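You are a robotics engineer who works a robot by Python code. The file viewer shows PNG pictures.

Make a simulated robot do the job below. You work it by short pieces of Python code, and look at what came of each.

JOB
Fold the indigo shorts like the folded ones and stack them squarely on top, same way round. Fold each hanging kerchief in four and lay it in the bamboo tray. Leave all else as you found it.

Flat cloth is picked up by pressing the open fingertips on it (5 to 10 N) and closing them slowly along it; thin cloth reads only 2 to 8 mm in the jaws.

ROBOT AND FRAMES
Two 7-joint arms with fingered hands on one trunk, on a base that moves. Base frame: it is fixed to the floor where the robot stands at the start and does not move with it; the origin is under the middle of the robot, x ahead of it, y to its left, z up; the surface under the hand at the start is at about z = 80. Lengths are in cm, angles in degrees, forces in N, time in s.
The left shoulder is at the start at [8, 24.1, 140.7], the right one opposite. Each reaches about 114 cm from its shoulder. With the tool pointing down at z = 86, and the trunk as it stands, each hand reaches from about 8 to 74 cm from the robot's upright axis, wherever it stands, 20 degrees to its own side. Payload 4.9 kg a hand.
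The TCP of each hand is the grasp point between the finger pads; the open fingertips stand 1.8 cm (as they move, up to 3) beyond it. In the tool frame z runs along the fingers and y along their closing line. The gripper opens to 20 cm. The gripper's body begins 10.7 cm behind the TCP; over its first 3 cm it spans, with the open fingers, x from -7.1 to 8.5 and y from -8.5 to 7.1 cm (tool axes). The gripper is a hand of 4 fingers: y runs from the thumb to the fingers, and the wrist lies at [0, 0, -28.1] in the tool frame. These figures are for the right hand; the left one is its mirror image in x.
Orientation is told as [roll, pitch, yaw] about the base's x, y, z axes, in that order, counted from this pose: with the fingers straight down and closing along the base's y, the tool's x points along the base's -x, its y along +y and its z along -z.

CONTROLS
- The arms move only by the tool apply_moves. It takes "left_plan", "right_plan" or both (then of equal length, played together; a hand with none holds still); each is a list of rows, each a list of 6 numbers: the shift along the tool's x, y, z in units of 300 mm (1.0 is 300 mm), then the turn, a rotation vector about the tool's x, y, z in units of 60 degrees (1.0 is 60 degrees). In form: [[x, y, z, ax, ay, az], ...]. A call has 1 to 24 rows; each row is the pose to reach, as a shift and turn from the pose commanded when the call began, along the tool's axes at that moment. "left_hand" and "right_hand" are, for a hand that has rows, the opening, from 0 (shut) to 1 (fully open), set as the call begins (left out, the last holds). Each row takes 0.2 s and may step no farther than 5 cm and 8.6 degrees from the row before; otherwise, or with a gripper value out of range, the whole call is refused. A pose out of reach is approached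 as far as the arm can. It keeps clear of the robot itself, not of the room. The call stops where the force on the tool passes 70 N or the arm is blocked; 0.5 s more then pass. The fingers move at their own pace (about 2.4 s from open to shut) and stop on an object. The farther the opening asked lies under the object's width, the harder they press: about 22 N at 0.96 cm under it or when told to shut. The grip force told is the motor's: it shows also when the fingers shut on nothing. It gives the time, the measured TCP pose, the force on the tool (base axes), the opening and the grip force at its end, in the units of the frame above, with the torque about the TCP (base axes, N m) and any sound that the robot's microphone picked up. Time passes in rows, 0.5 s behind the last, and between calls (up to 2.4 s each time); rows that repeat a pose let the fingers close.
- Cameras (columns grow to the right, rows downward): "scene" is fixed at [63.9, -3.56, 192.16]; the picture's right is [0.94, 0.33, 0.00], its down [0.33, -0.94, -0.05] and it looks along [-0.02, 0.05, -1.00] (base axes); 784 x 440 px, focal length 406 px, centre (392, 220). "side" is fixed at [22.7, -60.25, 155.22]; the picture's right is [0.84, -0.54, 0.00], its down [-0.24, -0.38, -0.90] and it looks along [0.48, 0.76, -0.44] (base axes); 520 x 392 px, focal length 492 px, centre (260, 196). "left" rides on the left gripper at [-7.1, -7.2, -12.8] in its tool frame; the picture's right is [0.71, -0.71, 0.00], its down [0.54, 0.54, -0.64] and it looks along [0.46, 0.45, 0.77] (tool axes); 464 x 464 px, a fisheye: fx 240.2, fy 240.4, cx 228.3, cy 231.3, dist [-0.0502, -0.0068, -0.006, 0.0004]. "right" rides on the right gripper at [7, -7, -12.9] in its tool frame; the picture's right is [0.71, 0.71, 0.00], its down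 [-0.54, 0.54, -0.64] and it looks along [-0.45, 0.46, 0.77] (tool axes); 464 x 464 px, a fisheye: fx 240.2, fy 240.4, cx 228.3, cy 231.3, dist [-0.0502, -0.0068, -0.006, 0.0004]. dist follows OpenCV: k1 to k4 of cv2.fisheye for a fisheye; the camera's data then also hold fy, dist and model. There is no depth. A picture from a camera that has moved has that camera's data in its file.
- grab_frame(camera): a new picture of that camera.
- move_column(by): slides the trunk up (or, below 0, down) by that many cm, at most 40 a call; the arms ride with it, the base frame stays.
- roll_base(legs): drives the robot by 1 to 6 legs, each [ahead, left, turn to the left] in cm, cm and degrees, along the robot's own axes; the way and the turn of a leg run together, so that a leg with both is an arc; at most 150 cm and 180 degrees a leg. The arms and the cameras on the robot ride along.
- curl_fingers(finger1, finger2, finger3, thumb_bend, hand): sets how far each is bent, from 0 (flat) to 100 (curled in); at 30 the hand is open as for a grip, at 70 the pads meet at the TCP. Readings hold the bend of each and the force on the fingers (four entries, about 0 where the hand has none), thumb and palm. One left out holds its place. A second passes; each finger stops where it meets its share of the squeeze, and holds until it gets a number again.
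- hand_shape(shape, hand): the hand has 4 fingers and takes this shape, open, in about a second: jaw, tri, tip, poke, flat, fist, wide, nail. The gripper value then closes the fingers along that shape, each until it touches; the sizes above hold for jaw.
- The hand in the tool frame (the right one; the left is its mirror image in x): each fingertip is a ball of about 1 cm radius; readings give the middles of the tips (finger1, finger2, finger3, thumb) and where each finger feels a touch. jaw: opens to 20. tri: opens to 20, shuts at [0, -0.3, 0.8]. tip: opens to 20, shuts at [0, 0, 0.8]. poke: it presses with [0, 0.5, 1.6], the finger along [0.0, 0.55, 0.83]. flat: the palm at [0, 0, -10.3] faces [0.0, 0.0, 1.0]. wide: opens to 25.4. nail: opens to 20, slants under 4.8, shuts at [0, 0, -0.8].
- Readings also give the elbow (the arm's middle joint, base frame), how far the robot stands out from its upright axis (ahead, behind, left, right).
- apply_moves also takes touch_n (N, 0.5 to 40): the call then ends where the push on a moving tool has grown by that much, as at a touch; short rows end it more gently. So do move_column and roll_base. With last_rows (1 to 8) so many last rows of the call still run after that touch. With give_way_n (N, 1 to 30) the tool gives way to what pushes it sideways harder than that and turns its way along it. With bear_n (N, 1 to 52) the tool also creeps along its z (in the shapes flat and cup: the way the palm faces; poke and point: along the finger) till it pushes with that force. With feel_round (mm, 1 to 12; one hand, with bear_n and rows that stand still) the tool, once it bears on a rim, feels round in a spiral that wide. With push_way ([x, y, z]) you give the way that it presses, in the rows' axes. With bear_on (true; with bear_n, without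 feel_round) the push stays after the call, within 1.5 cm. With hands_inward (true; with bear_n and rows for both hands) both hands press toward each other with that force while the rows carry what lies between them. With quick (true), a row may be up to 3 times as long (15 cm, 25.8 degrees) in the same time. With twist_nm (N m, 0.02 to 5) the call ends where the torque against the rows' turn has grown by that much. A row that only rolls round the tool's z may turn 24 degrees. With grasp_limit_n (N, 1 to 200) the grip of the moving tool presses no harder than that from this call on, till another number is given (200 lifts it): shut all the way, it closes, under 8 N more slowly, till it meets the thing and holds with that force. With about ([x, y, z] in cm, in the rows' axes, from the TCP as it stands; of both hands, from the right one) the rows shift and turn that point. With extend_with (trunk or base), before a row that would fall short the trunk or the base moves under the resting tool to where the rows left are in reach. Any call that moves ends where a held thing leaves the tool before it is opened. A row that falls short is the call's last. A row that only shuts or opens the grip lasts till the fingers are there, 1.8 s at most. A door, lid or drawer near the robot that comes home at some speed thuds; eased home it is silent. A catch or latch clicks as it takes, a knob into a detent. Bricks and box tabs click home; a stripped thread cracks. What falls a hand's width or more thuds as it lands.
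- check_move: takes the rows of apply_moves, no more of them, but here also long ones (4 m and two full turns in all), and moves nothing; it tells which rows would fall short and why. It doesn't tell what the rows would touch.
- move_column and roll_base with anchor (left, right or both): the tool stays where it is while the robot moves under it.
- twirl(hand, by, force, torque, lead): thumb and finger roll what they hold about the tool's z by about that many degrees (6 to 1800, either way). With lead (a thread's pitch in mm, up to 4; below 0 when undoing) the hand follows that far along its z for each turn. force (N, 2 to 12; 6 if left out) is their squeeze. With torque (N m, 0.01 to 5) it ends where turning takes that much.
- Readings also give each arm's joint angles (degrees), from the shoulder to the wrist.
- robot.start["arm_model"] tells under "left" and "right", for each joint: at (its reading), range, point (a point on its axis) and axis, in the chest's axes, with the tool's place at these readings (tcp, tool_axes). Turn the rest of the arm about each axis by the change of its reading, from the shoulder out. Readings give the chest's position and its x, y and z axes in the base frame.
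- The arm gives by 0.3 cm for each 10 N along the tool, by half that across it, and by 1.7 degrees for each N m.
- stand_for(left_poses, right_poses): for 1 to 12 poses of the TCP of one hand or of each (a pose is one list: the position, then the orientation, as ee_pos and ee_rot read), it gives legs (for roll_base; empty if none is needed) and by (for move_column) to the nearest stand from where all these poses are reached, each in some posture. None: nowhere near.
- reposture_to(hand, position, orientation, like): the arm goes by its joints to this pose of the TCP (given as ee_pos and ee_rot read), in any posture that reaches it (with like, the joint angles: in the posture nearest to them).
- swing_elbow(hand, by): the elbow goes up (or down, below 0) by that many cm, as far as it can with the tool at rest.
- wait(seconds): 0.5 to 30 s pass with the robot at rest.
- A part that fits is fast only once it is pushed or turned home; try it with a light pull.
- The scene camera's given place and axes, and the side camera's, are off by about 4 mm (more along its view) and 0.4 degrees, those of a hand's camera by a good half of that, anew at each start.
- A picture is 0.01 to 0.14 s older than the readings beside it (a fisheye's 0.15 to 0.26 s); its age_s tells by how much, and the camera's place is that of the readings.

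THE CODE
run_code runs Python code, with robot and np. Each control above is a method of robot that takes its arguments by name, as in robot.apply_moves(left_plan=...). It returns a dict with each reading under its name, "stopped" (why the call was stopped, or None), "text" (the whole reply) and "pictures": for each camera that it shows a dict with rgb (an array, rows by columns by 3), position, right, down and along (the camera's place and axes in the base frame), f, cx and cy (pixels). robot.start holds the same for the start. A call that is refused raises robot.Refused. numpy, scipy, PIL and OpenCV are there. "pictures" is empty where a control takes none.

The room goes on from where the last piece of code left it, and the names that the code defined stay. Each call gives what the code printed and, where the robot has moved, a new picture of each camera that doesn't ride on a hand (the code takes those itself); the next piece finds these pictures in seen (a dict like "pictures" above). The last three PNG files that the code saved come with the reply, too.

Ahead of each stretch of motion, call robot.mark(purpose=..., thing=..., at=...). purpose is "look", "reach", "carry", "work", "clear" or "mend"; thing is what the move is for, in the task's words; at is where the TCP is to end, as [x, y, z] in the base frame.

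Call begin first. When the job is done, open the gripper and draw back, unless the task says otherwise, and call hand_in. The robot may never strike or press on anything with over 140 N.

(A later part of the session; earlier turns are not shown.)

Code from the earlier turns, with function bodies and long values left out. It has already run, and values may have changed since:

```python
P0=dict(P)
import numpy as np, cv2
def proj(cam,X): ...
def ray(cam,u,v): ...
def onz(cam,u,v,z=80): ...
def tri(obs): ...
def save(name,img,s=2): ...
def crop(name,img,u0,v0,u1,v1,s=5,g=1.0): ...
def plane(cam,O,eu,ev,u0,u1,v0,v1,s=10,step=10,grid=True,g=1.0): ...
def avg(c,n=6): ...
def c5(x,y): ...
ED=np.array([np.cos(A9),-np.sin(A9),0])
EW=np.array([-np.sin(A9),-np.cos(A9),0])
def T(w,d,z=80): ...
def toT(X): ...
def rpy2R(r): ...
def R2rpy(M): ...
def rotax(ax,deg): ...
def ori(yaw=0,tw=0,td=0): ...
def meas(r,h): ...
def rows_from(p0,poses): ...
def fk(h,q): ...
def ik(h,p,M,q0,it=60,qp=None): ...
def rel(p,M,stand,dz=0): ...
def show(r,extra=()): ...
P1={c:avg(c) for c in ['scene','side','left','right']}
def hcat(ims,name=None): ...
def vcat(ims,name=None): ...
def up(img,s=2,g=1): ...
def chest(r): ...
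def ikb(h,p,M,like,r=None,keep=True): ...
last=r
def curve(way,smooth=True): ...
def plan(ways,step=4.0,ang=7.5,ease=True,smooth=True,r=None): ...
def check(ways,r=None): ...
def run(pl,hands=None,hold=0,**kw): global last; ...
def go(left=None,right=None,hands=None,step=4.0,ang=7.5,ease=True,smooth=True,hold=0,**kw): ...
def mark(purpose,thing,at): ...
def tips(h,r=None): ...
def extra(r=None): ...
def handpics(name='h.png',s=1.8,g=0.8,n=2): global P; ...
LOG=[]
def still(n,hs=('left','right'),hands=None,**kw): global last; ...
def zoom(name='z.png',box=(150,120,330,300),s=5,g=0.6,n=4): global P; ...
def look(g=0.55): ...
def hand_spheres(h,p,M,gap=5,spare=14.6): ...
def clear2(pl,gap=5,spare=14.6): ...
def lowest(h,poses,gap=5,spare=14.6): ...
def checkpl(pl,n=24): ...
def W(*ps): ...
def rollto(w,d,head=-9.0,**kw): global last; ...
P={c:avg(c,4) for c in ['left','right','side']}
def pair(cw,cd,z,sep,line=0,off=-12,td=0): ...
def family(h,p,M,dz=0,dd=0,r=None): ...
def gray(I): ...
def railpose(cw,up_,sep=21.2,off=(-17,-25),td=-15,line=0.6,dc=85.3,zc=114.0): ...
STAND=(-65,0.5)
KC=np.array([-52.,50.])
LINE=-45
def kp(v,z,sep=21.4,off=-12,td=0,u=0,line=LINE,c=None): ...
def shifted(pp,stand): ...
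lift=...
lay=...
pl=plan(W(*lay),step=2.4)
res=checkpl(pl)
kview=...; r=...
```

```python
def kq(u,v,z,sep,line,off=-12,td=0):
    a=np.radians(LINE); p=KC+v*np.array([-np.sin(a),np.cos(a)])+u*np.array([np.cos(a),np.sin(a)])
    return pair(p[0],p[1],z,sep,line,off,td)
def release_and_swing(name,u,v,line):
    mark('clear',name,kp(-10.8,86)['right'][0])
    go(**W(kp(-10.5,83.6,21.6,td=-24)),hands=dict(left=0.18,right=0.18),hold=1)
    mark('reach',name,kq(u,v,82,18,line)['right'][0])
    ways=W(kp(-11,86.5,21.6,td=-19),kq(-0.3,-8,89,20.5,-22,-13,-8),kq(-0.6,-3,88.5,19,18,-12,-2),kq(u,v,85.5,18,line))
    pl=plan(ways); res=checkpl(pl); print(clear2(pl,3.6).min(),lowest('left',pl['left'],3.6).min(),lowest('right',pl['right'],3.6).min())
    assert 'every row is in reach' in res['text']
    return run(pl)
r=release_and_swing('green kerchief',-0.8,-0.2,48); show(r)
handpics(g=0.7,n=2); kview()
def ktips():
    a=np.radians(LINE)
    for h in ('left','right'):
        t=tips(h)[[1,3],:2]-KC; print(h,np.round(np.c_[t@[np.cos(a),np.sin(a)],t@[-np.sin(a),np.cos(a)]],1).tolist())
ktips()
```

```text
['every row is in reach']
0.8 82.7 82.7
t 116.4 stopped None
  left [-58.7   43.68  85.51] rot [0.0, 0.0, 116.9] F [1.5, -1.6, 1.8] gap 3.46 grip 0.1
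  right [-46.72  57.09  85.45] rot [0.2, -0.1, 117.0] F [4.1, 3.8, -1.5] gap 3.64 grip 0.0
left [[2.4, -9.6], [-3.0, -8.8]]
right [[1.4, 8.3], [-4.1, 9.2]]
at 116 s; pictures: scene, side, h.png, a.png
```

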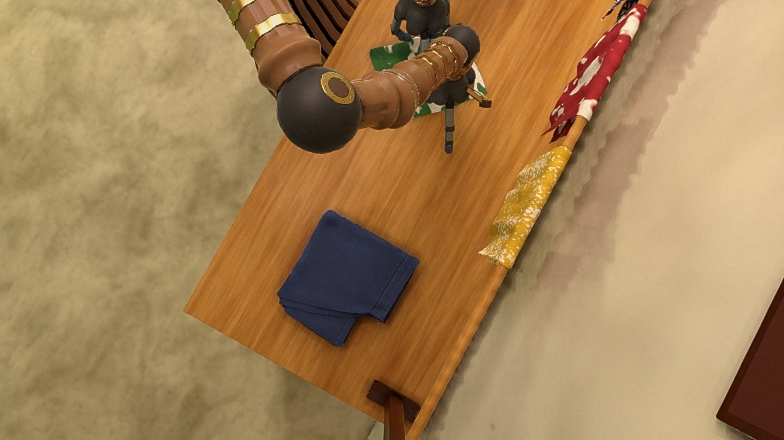

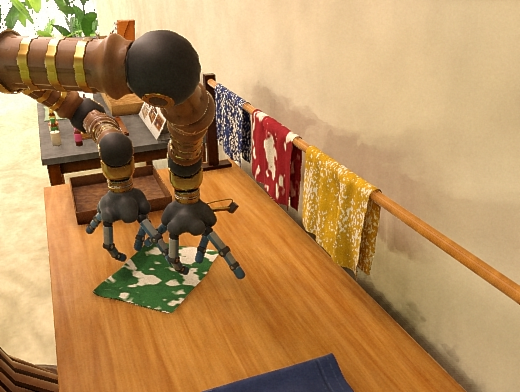

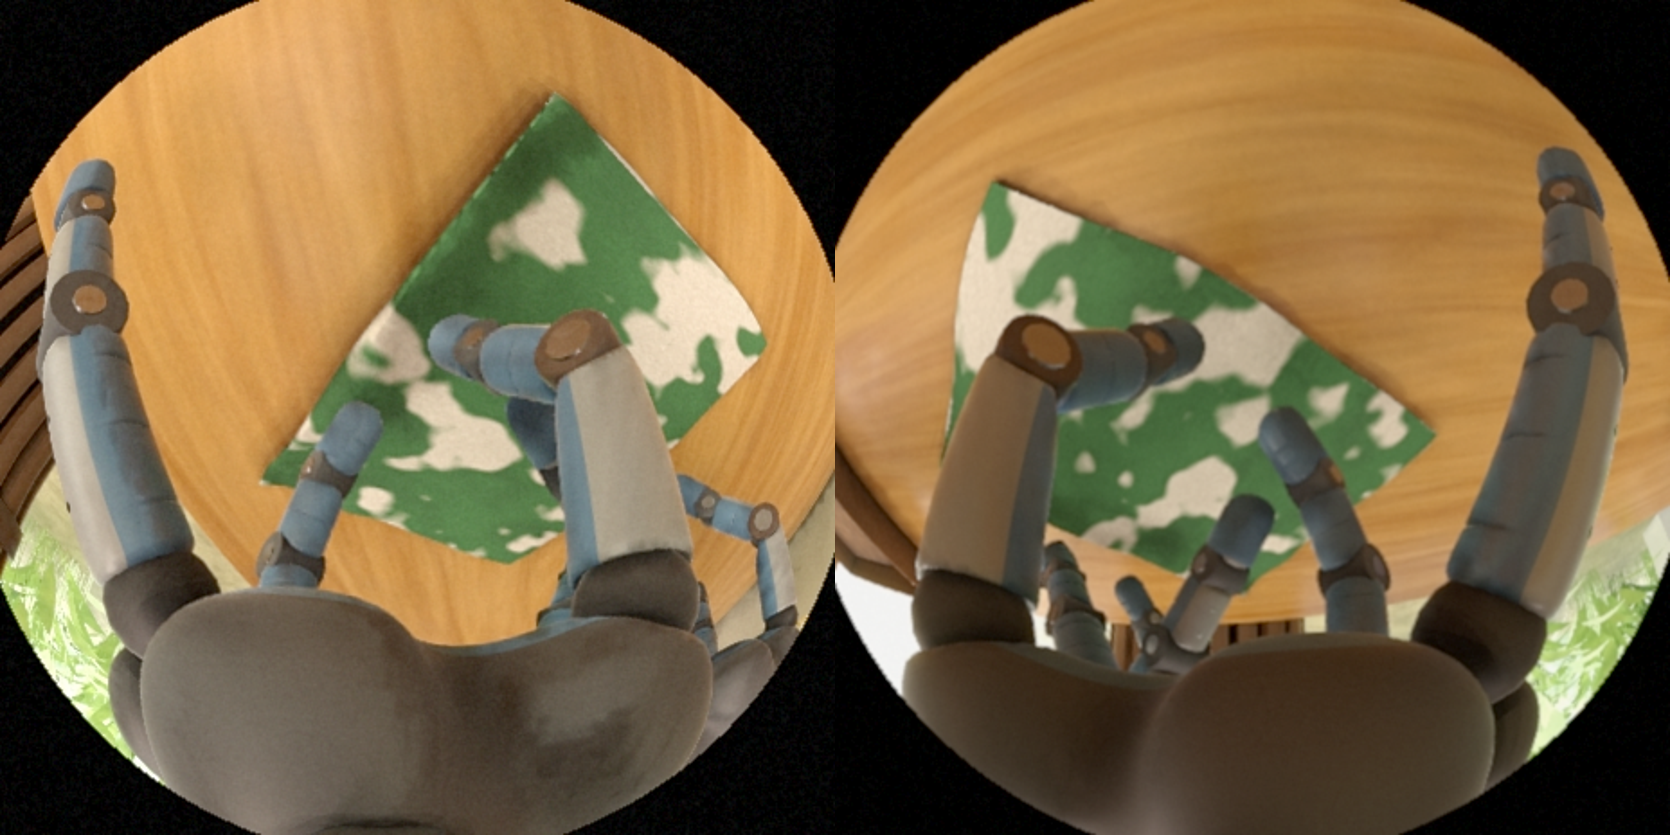

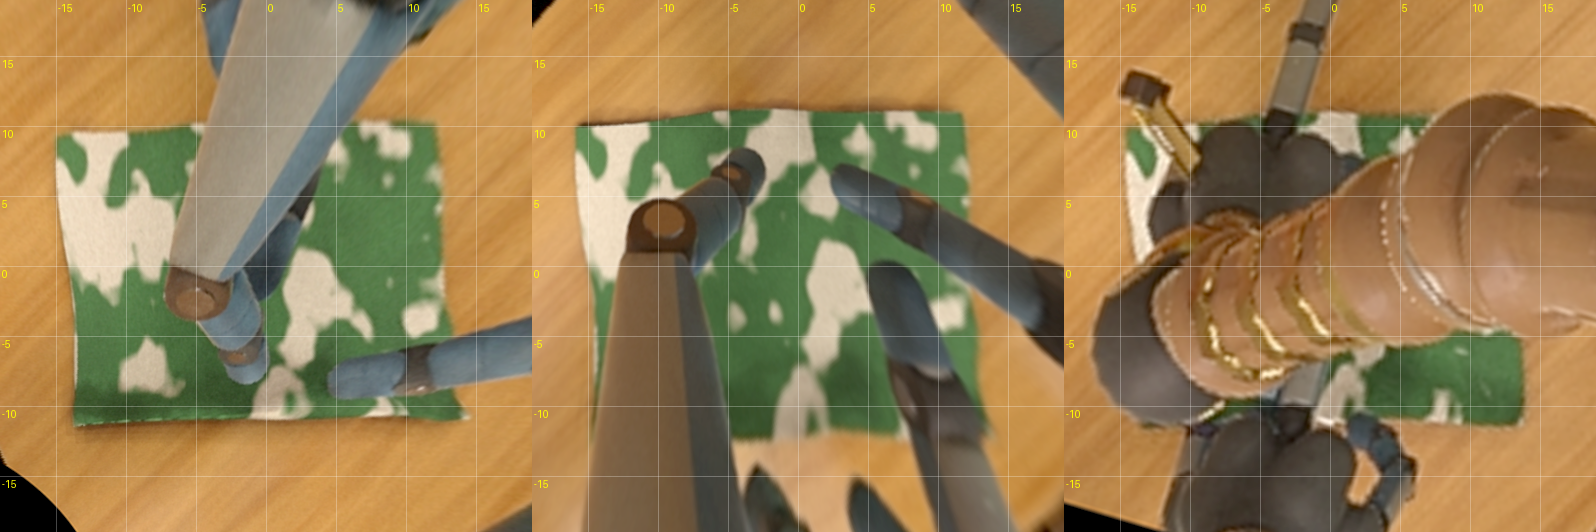

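```python
def pinch2(u,v,line,z=82.5):
    r=go(**W(kq(u,v,z,18,line)),step=1.5,ease=False,hold=5,bear_n=6); show(r)
    r=still(8,hands=dict(left=0,right=0),bear_n=6,grasp_limit_n=10)
    show(r,['fingertips']); return r
r=pinch2(-0.9,-0.3,48.5)
zoom(box=(110,80,370,340),s=3.1,g=0.7,n=2)
```

```text
t 118.5 stopped None
  left [-58.86  43.64  83.36] rot [0.1, -0.1, 117.4] F [2.4, -1.4, 2.4] gap 3.46 grip 0.0
  right [-46.91  57.23  82.09] rot [-0.2, 0.2, 117.6] F [3.5, 3.3, 6.8] gap 3.38 grip 0.0
t 121.4 stopped None
  left [-58.86  43.7   82.8 ] rot [0.1, -0.1, 117.4] F [2.1, -1.6, 2.5] gap 0.0 grip 10.0
       fingertips [[-11.88, -0.04, 0.52], [0.08, 0.72, 0.82], [11.93, -0.08, 0.48], [-0.07, -0.69, 0.86]]
  right [-46.95  57.21  82.1 ] rot [-0.1, 0.1, 117.6] F [4.7, 4.5, 5.0] gap 0.08 grip 10.2
       fingertips [[11.77, 0.03, 0.61], [0.07, 1.26, 0.78], [-12.1, -0.02, 0.51], [-0.02, -0.78, 0.83]]
at 122 s; pictures: scene, side, z.png
```

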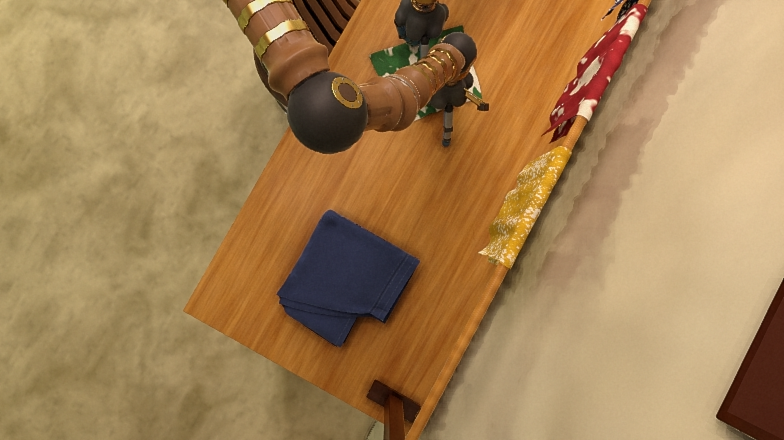

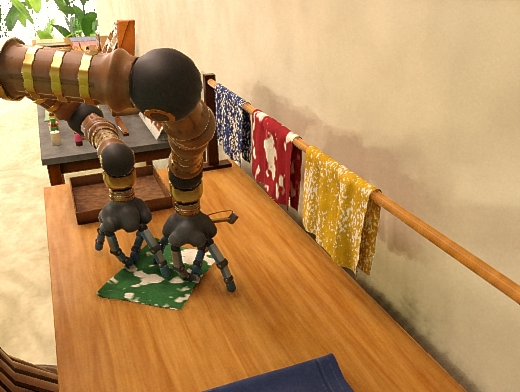

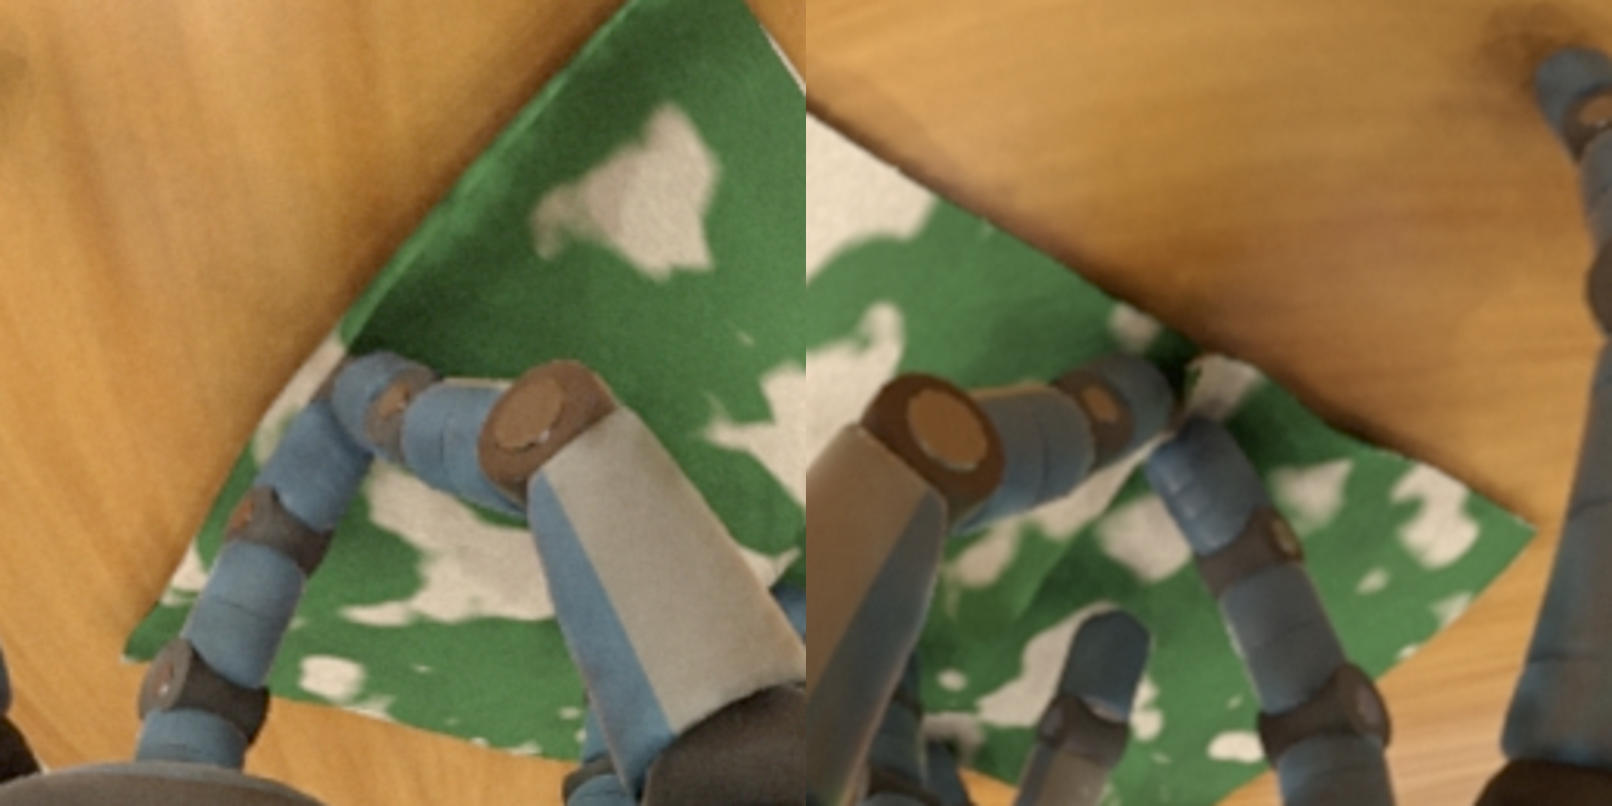

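```python
print(LOG[-2])
mark('mend','green kerchief',kq(-0.9,-0.3,82,18,48.5)['left'][0])
r=go(left=[kq(-0.9,-0.3,83.6,18,48.5)['left']],hands=dict(left=0.18),hold=2); show(r)
r=go(left=[kq(-0.9,-0.3,81.85,18,48.5)['left']],step=0.6,ease=False,hold=2); show(r,['mean force'])
zoom(box=(110,80,370,340),s=3.1,g=0.7,n=2)
```

```text
time: 118.5
left_ee_pos: [52.31, 51.31, 83.36]
left_ee_rot: [0.1, -0.1, 117.4]
left_ft_force: [2.4, -1.4, 2.4]
left_mean force: [2.17, -1.8, 2.26]
left_ft_torque: [-0.25, 0.78, -0.3]
left_finger_gap: 3.46
left_gripper_force: 0.0
left_shape: tip
left_bend: [0.0, 63.0, 0.0, 63.0]
left_finger forces: [0.0, 0.0, 0.0, 0.0, 0.0, 0.1]
left_fingertips: [[-14.55, 0.03, -1.27], [0.02, 2.65, 0.79], [14.62, 0.01, -1.34], [0.0, -2.81, 0.76]]
left_joint angles: [27.6, 49.2, -103.9, 114.4, -132.5, 96.0, 126.0]
left_elbow: [55.1, 92.8, 110.1]
right_ee_pos: [63.86, 37.38, 82.09]
right_ee_rot: [-0.2, 0.2, 117.6]
right_ft_force: [3.5, 3.3, 6.8]
right_mean force: [3.44, 3.45, 7.4]
right_ft_torque: [-0.09, 0.56, -0.2]
right_finger_gap: 3.38
right_gripper_force: 0.0
right_shape: tip
right_bend: [0.0, 63.0, 0.0, 63.0]
right_finger forces: [0.0, 0.0, 0.1, 0.1, 0.0, 0.0]
right_fingertips: [[14.59, 0.05, -1.23], [-0.02, 2.68, 0.81], [-14.39, -0.01, -1.05], [0.05, -2.67, 0.74]]
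right_joint angles: [34.7, 90.6, -132.5, 108.8, -106.3, 50.0, 43.6]
right_elbow: [49.4, 9.7, 137.8]
left joints allow a turn about the tool's z of: [330.0, -70.0]
right joints allow a turn about the tool's z of: [180.0, -220.0]
trunk travel left (down, up): [-41.9, 42.1]
robot x, y, heading: [10.26, 63.13, -8.9]
stands out: [69.0, 30.0, 42.0, 56.0]
chest position: [11.23, 63.18, 140.1]
chest axes: [[0.9879, -0.1549, -0.0039], [0.1549, 0.9879, 0.0006], [0.0038, -0.0012, 1.0]]
t 123.2 stopped None
  left [-58.82  43.7   83.56] rot [0.1, -0.1, 117.4] F [1.5, -1.3, 1.8] gap 3.56 grip 0.1
  right [-46.95  57.21  82.1 ] rot [-0.1, 0.1, 117.6] F [4.8, 4.8, 5.3] gap 0.08 grip 10.2
t 124.5 stopped None
  left [-58.86  43.64  81.98] rot [0.0, 0.1, 117.7] F [2.1, -1.6, 7.7] gap 3.61 grip 0.0
       mean force [2.33, -1.51, 7.53]
  right [-46.95  57.21  82.1 ] rot [-0.1, 0.1, 117.6] F [5.2, 5.0, 5.4] gap 0.08 grip 10.5
       mean force [4.99, 4.97, 5.1]
at 125 s; pictures: scene, side, z.png
```

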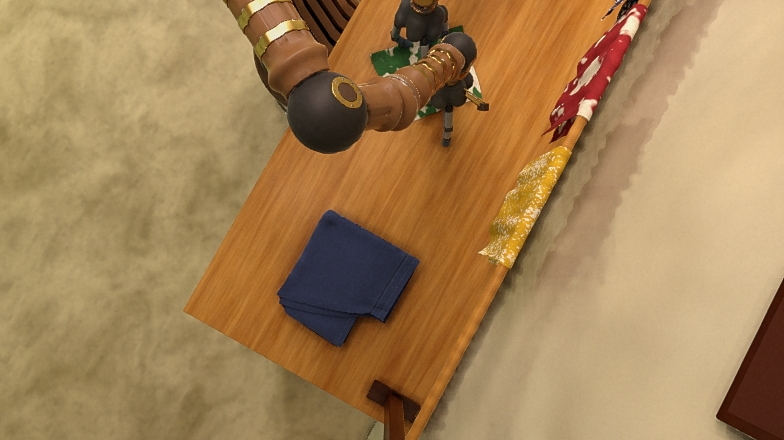

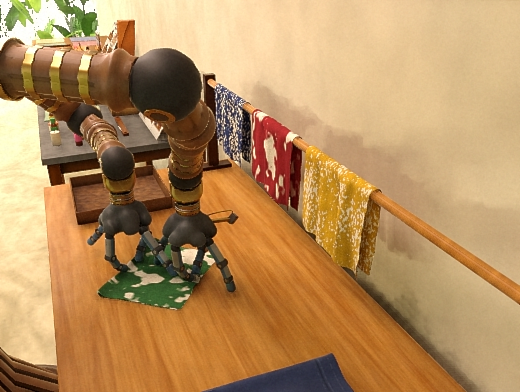

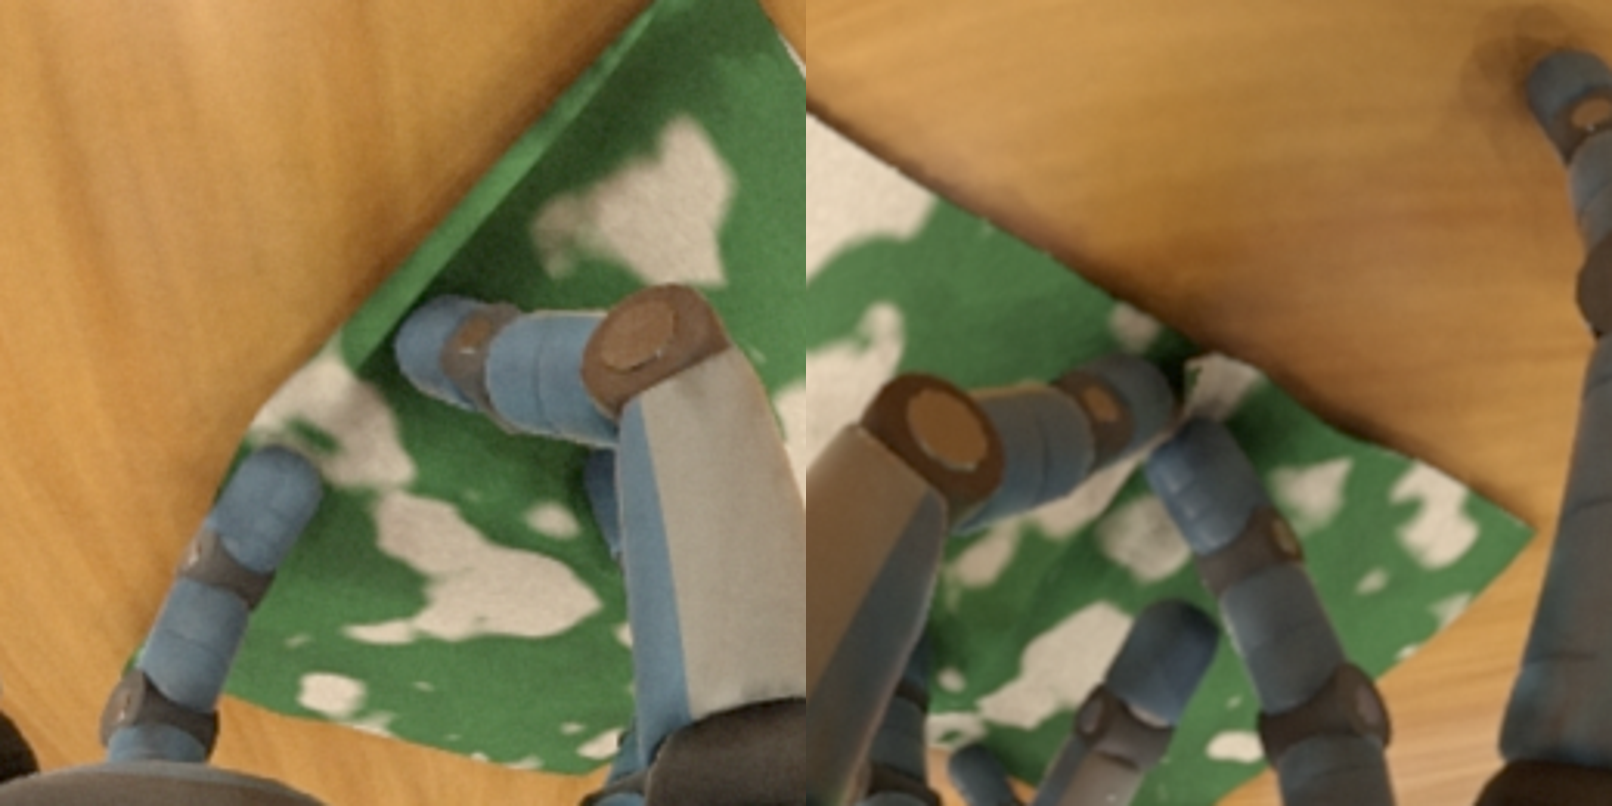

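```python
r=still(7,hs=('left',),hands=dict(left=0),bear_n=7,grasp_limit_n=10); show(r,['fingertips'])
zoom('z1.png',box=(110,80,370,340),s=3.1,g=0.7,n=2)
mark('carry','green kerchief',T(-93.5,41,84.7))
r=go(**W(kq(-0.9,-0.3,88,18,48)),step=1.5); show(r,['fingertips'])
zoom(box=(90,60,390,360),s=2.7,g=0.7,n=2)
P['side']=avg('side',2); crop('a.png',P['side']['rgb'],70,190,270,330,6,g=0.7)
```

```text
t 126.6 stopped None
  left [-58.8   43.7   82.11] rot [-0.1, 0.1, 117.7] F [2.1, -1.8, 7.9] gap 0.0 grip 9.4
       fingertips [[-14.11, -0.06, -0.87], [0.0, 1.13, 1.0], [14.17, 0.04, -0.89], [-0.03, -0.88, 0.81]]
  right [-46.95  57.21  82.1 ] rot [-0.1, 0.1, 117.6] F [5.1, 4.6, 5.4] gap 0.08 grip 9.8
       fingertips [[11.57, 0.01, 0.56], [0.07, 1.26, 0.78], [-11.56, 0.03, 0.62], [-0.02, -0.78, 0.83]]
t 128.3 stopped None
  left [-58.87  43.76  87.84] rot [-0.1, 0.1, 117.3] F [1.5, -1.3, 2.4] gap 0.0 grip 9.7
       fingertips [[-11.44, -0.02, 0.64], [0.0, 1.13, 1.0], [11.52, 0.02, 0.66], [-0.02, -0.84, 0.88]]
  right [-46.76  57.09  87.76] rot [-0.1, 0.0, 117.1] F [3.7, 6.7, -1.8] gap 0.08 grip 10.3
       fingertips [[11.57, 0.01, 0.56], [0.07, 1.26, 0.78], [-11.56, 0.03, 0.62], [-0.02, -0.78, 0.83]]
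at 128 s; pictures: scene, side, z1.png, z.png, a.png
```

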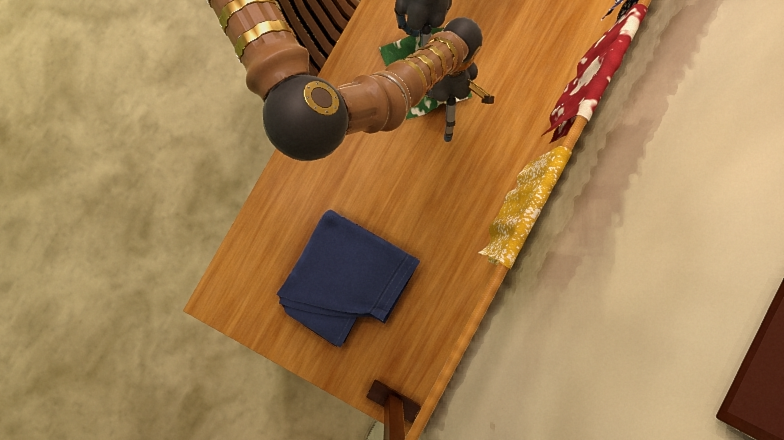

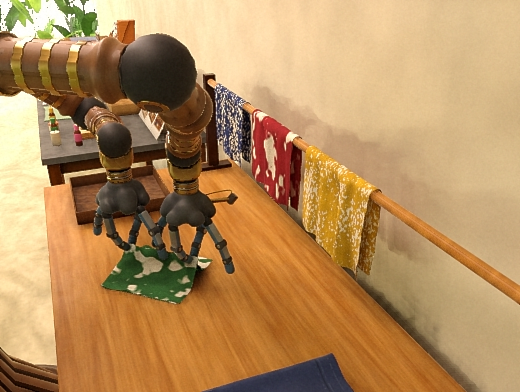

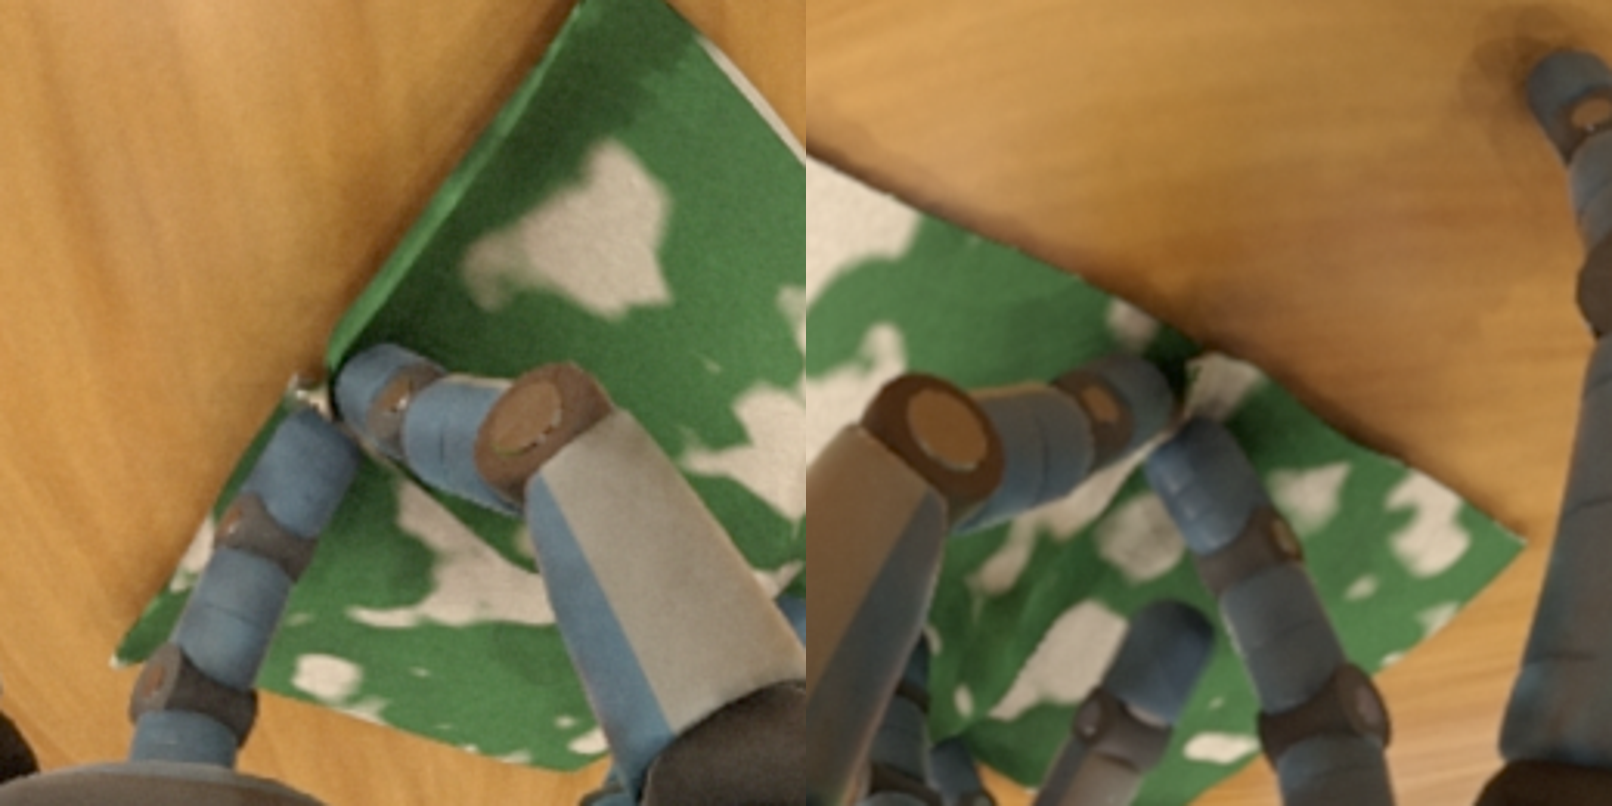

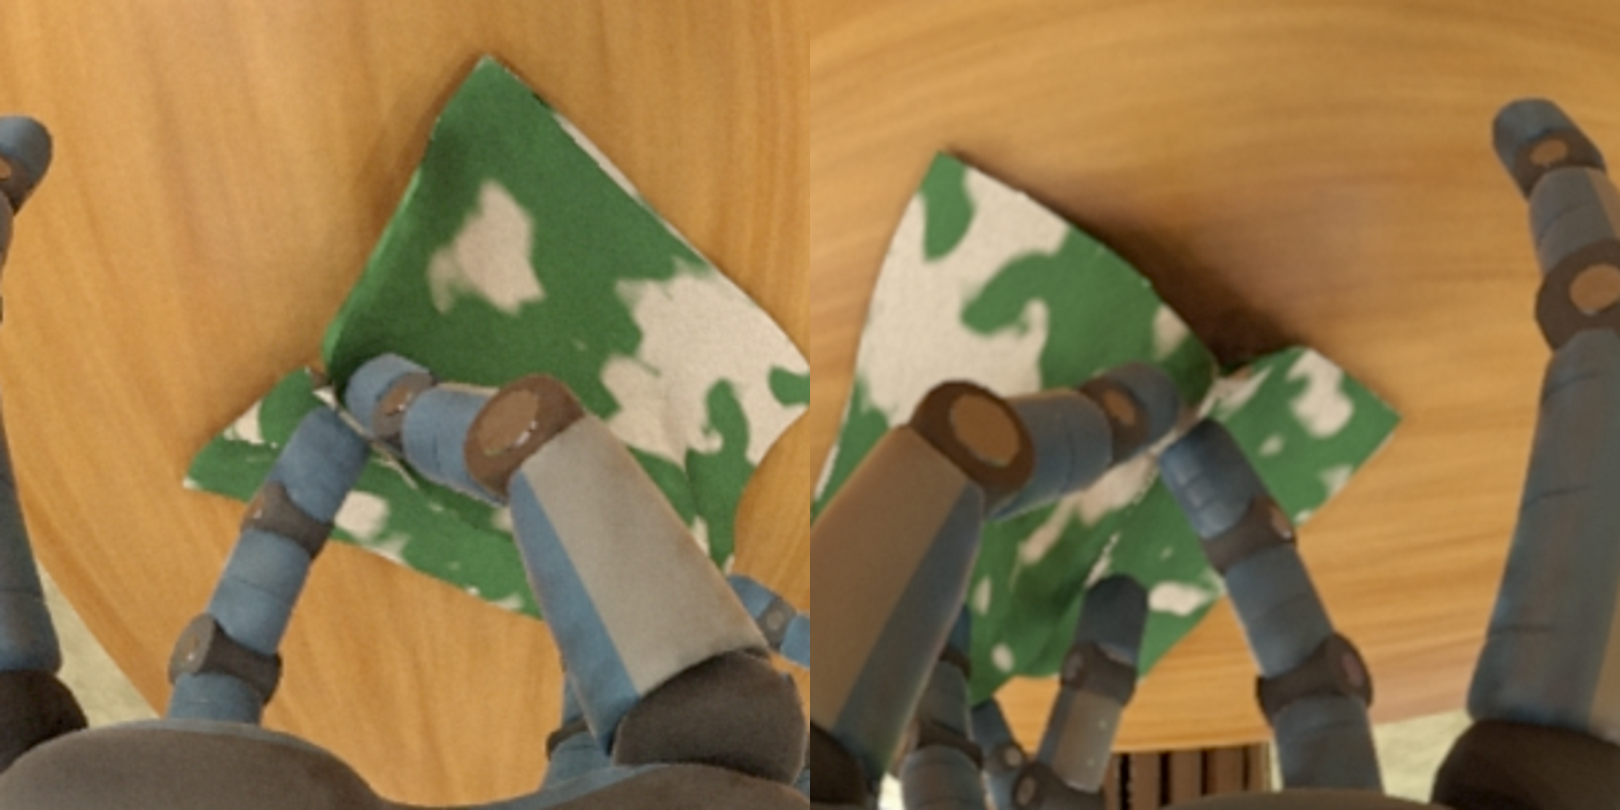

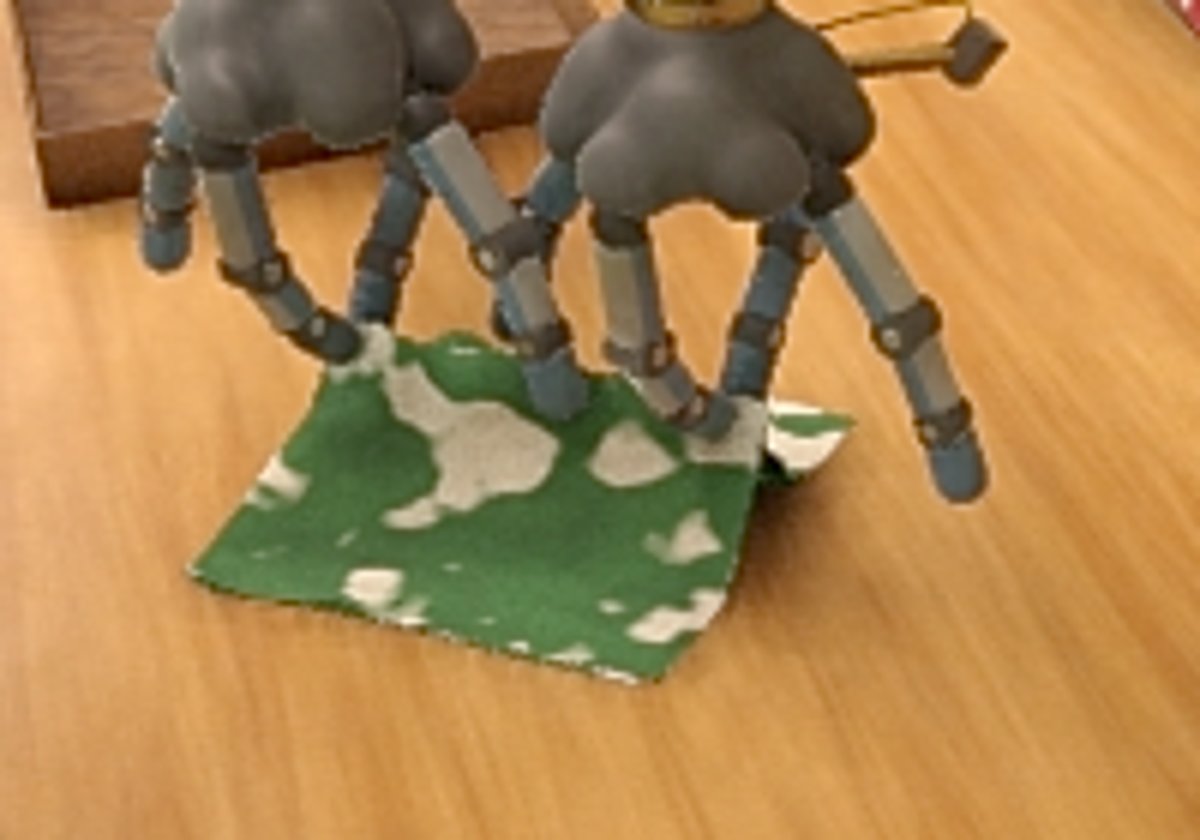

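```python
TW=-102.5
def to_tray(u,v,line):
    ways=W(kq(u,v,97,18.3,line-3),pair(-62,52,102,18.4,34),pair(-85,55.5,102,18.4,12),pair(TW,57,99.5,18.4,0))
    pl=plan(ways,step=3.6); res=checkpl(pl); assert 'every row is in reach' in res['text']
    return run(pl)
r=to_tray(-0.9,-0.3,48); show(r,['joint angles','elbow'])
handpics(g=0.7,n=1)
def trayview(z=80.5,name='a.png',cams=('left','right')):
    hcat([plane(P[c],[0,0,z],EW,ED,-122,-82,28,68,s=18,step=5,g=0.6) for c in cams],name)
trayview(84)
P['side']=avg('side',1); crop('b.png',P['side']['rgb'],40,90,220,240,6,g=0.7)
```

```text
['every row is in reach']
t 133.5 stopped None
  left [-111.7    57.22   99.43] rot [-0.1, 0.0, 68.5] F [1.5, -2.1, 2.4] gap 0.0 grip 10.2
       joint angles [79.5, 82.6, -100.7, 112.7, -101.4, 82.9, 22.1]
       elbow [40.9, 126.3, 133.7]
  right [-93.34  57.16  99.33] rot [0.2, 0.1, 68.7] F [2.1, 4.9, -1.2] gap 0.08 grip 9.7
       joint angles [-12.9, 92.8, -110.6, 77.1, -82.4, 70.5, 100.6]
       elbow [59.2, 45.3, 140.9]
at 135 s; pictures: scene, side, h.png, a.png, b.png
```

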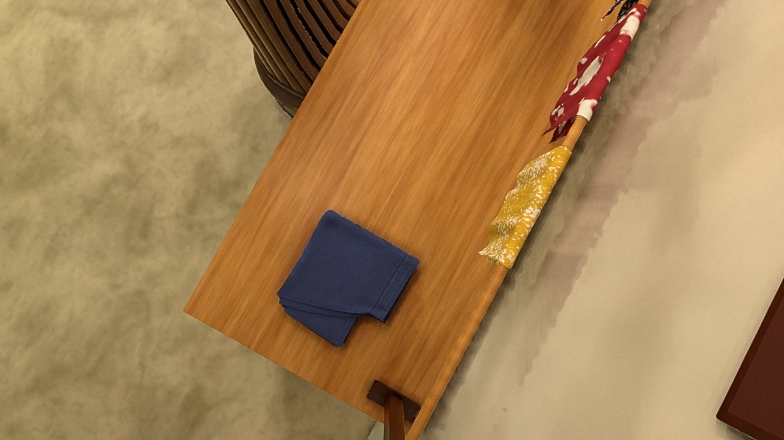

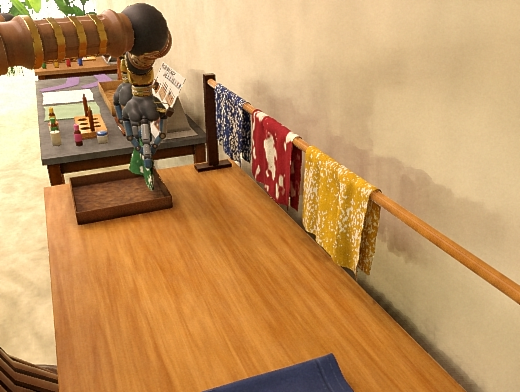

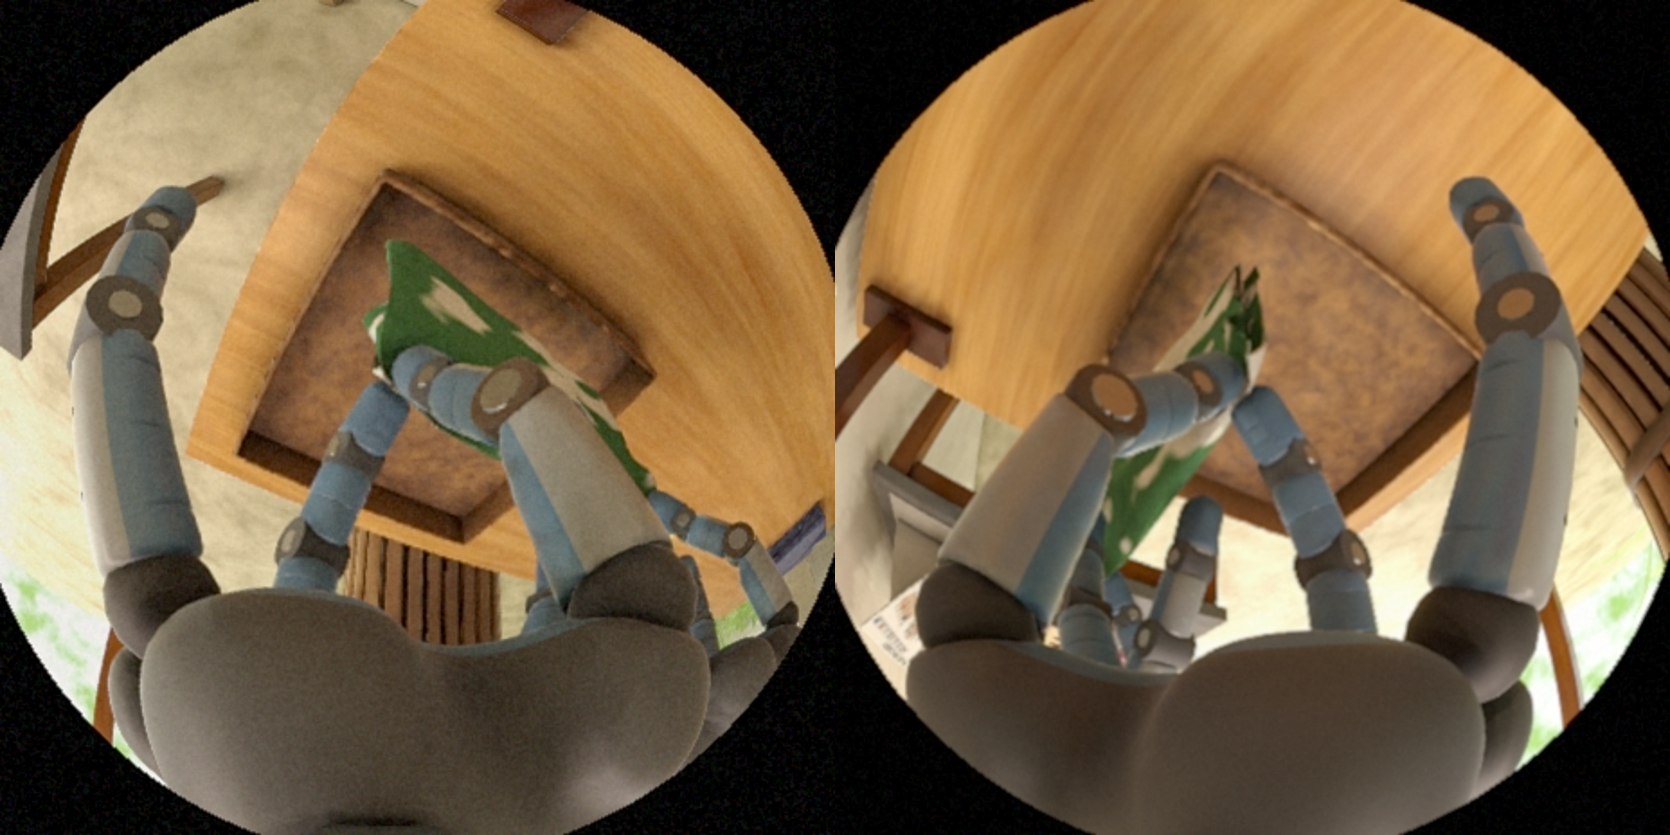

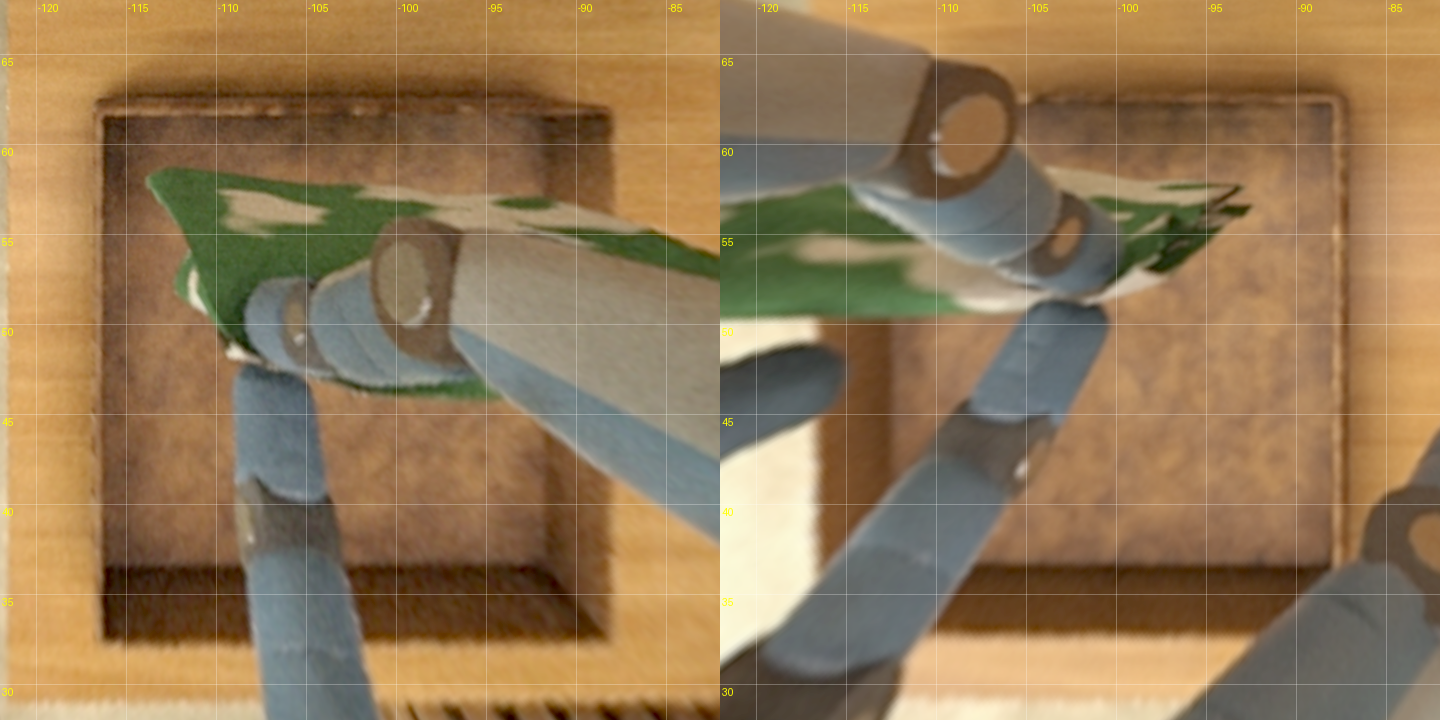

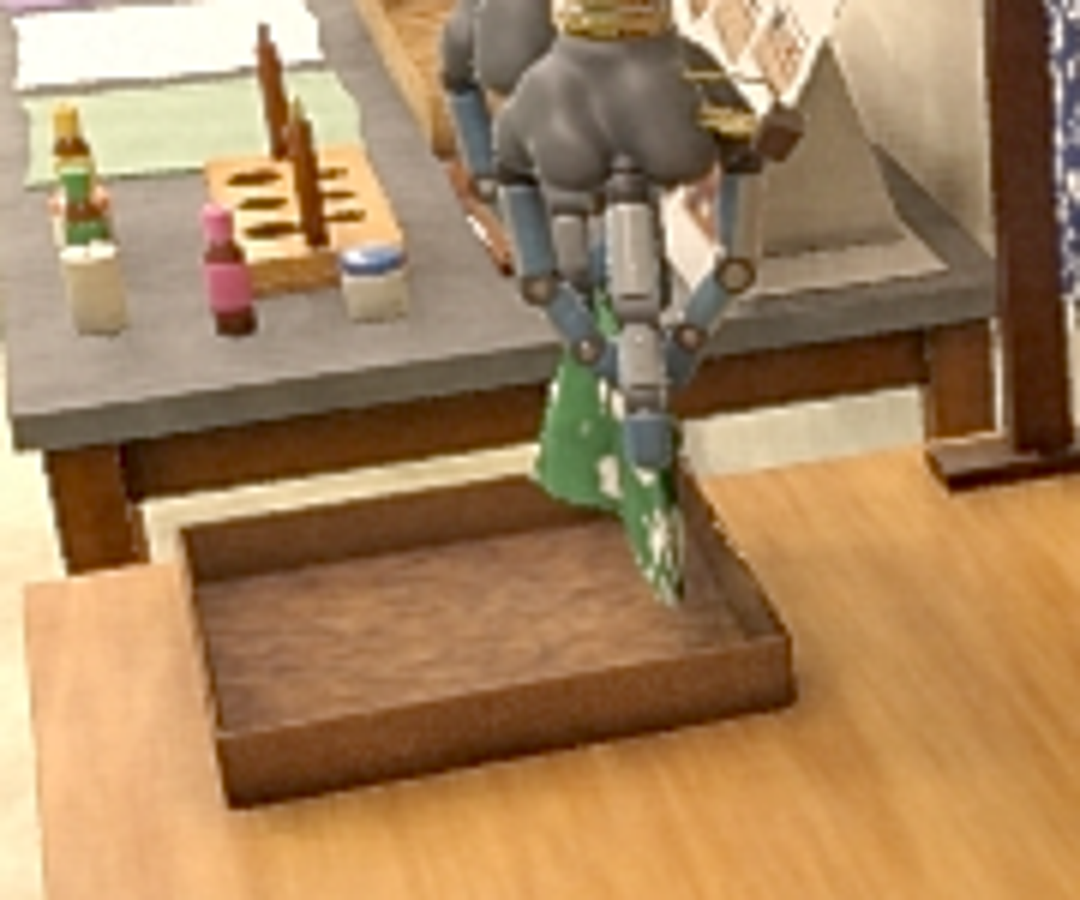

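```python
TW=-102.1
def lay_in_tray(dz=0.0,zend=84.6):
    ways=W(pair(TW,58.2,96.8+dz,18.4,0),pair(TW,56.8,94.4+dz,18.4,0,-12,-2),pair(TW,51,92+dz,18.4,0,-12,-6),pair(TW,46,89+dz*0.9,18.4,0,-12,-10),pair(TW,42.7,(89+dz*0.9+zend)/2-0.4,18.4,0,-12,-12),pair(TW,41.4,zend,18.4,0,-12,-12))
    pl=plan(ways,step=1.8); res=checkpl(pl); assert 'every row is in reach' in res['text']
    return run(pl)
r=lay_in_tray(); show(r)
handpics(g=0.7,n=2); trayview(81)
```

```text
['every row is in reach']
t 140.5 stopped None
  left [-111.22   41.36   84.73] rot [-11.7, -2.5, 69.5] F [1.2, -1.7, 1.2] gap 0.0 grip 10.5
  right [-92.85  41.43  84.56] rot [-11.7, -2.4, 69.4] F [2.0, 4.2, -0.5] gap 0.08 grip 10.1
at 141 s; pictures: scene, side, h.png, a.png
```

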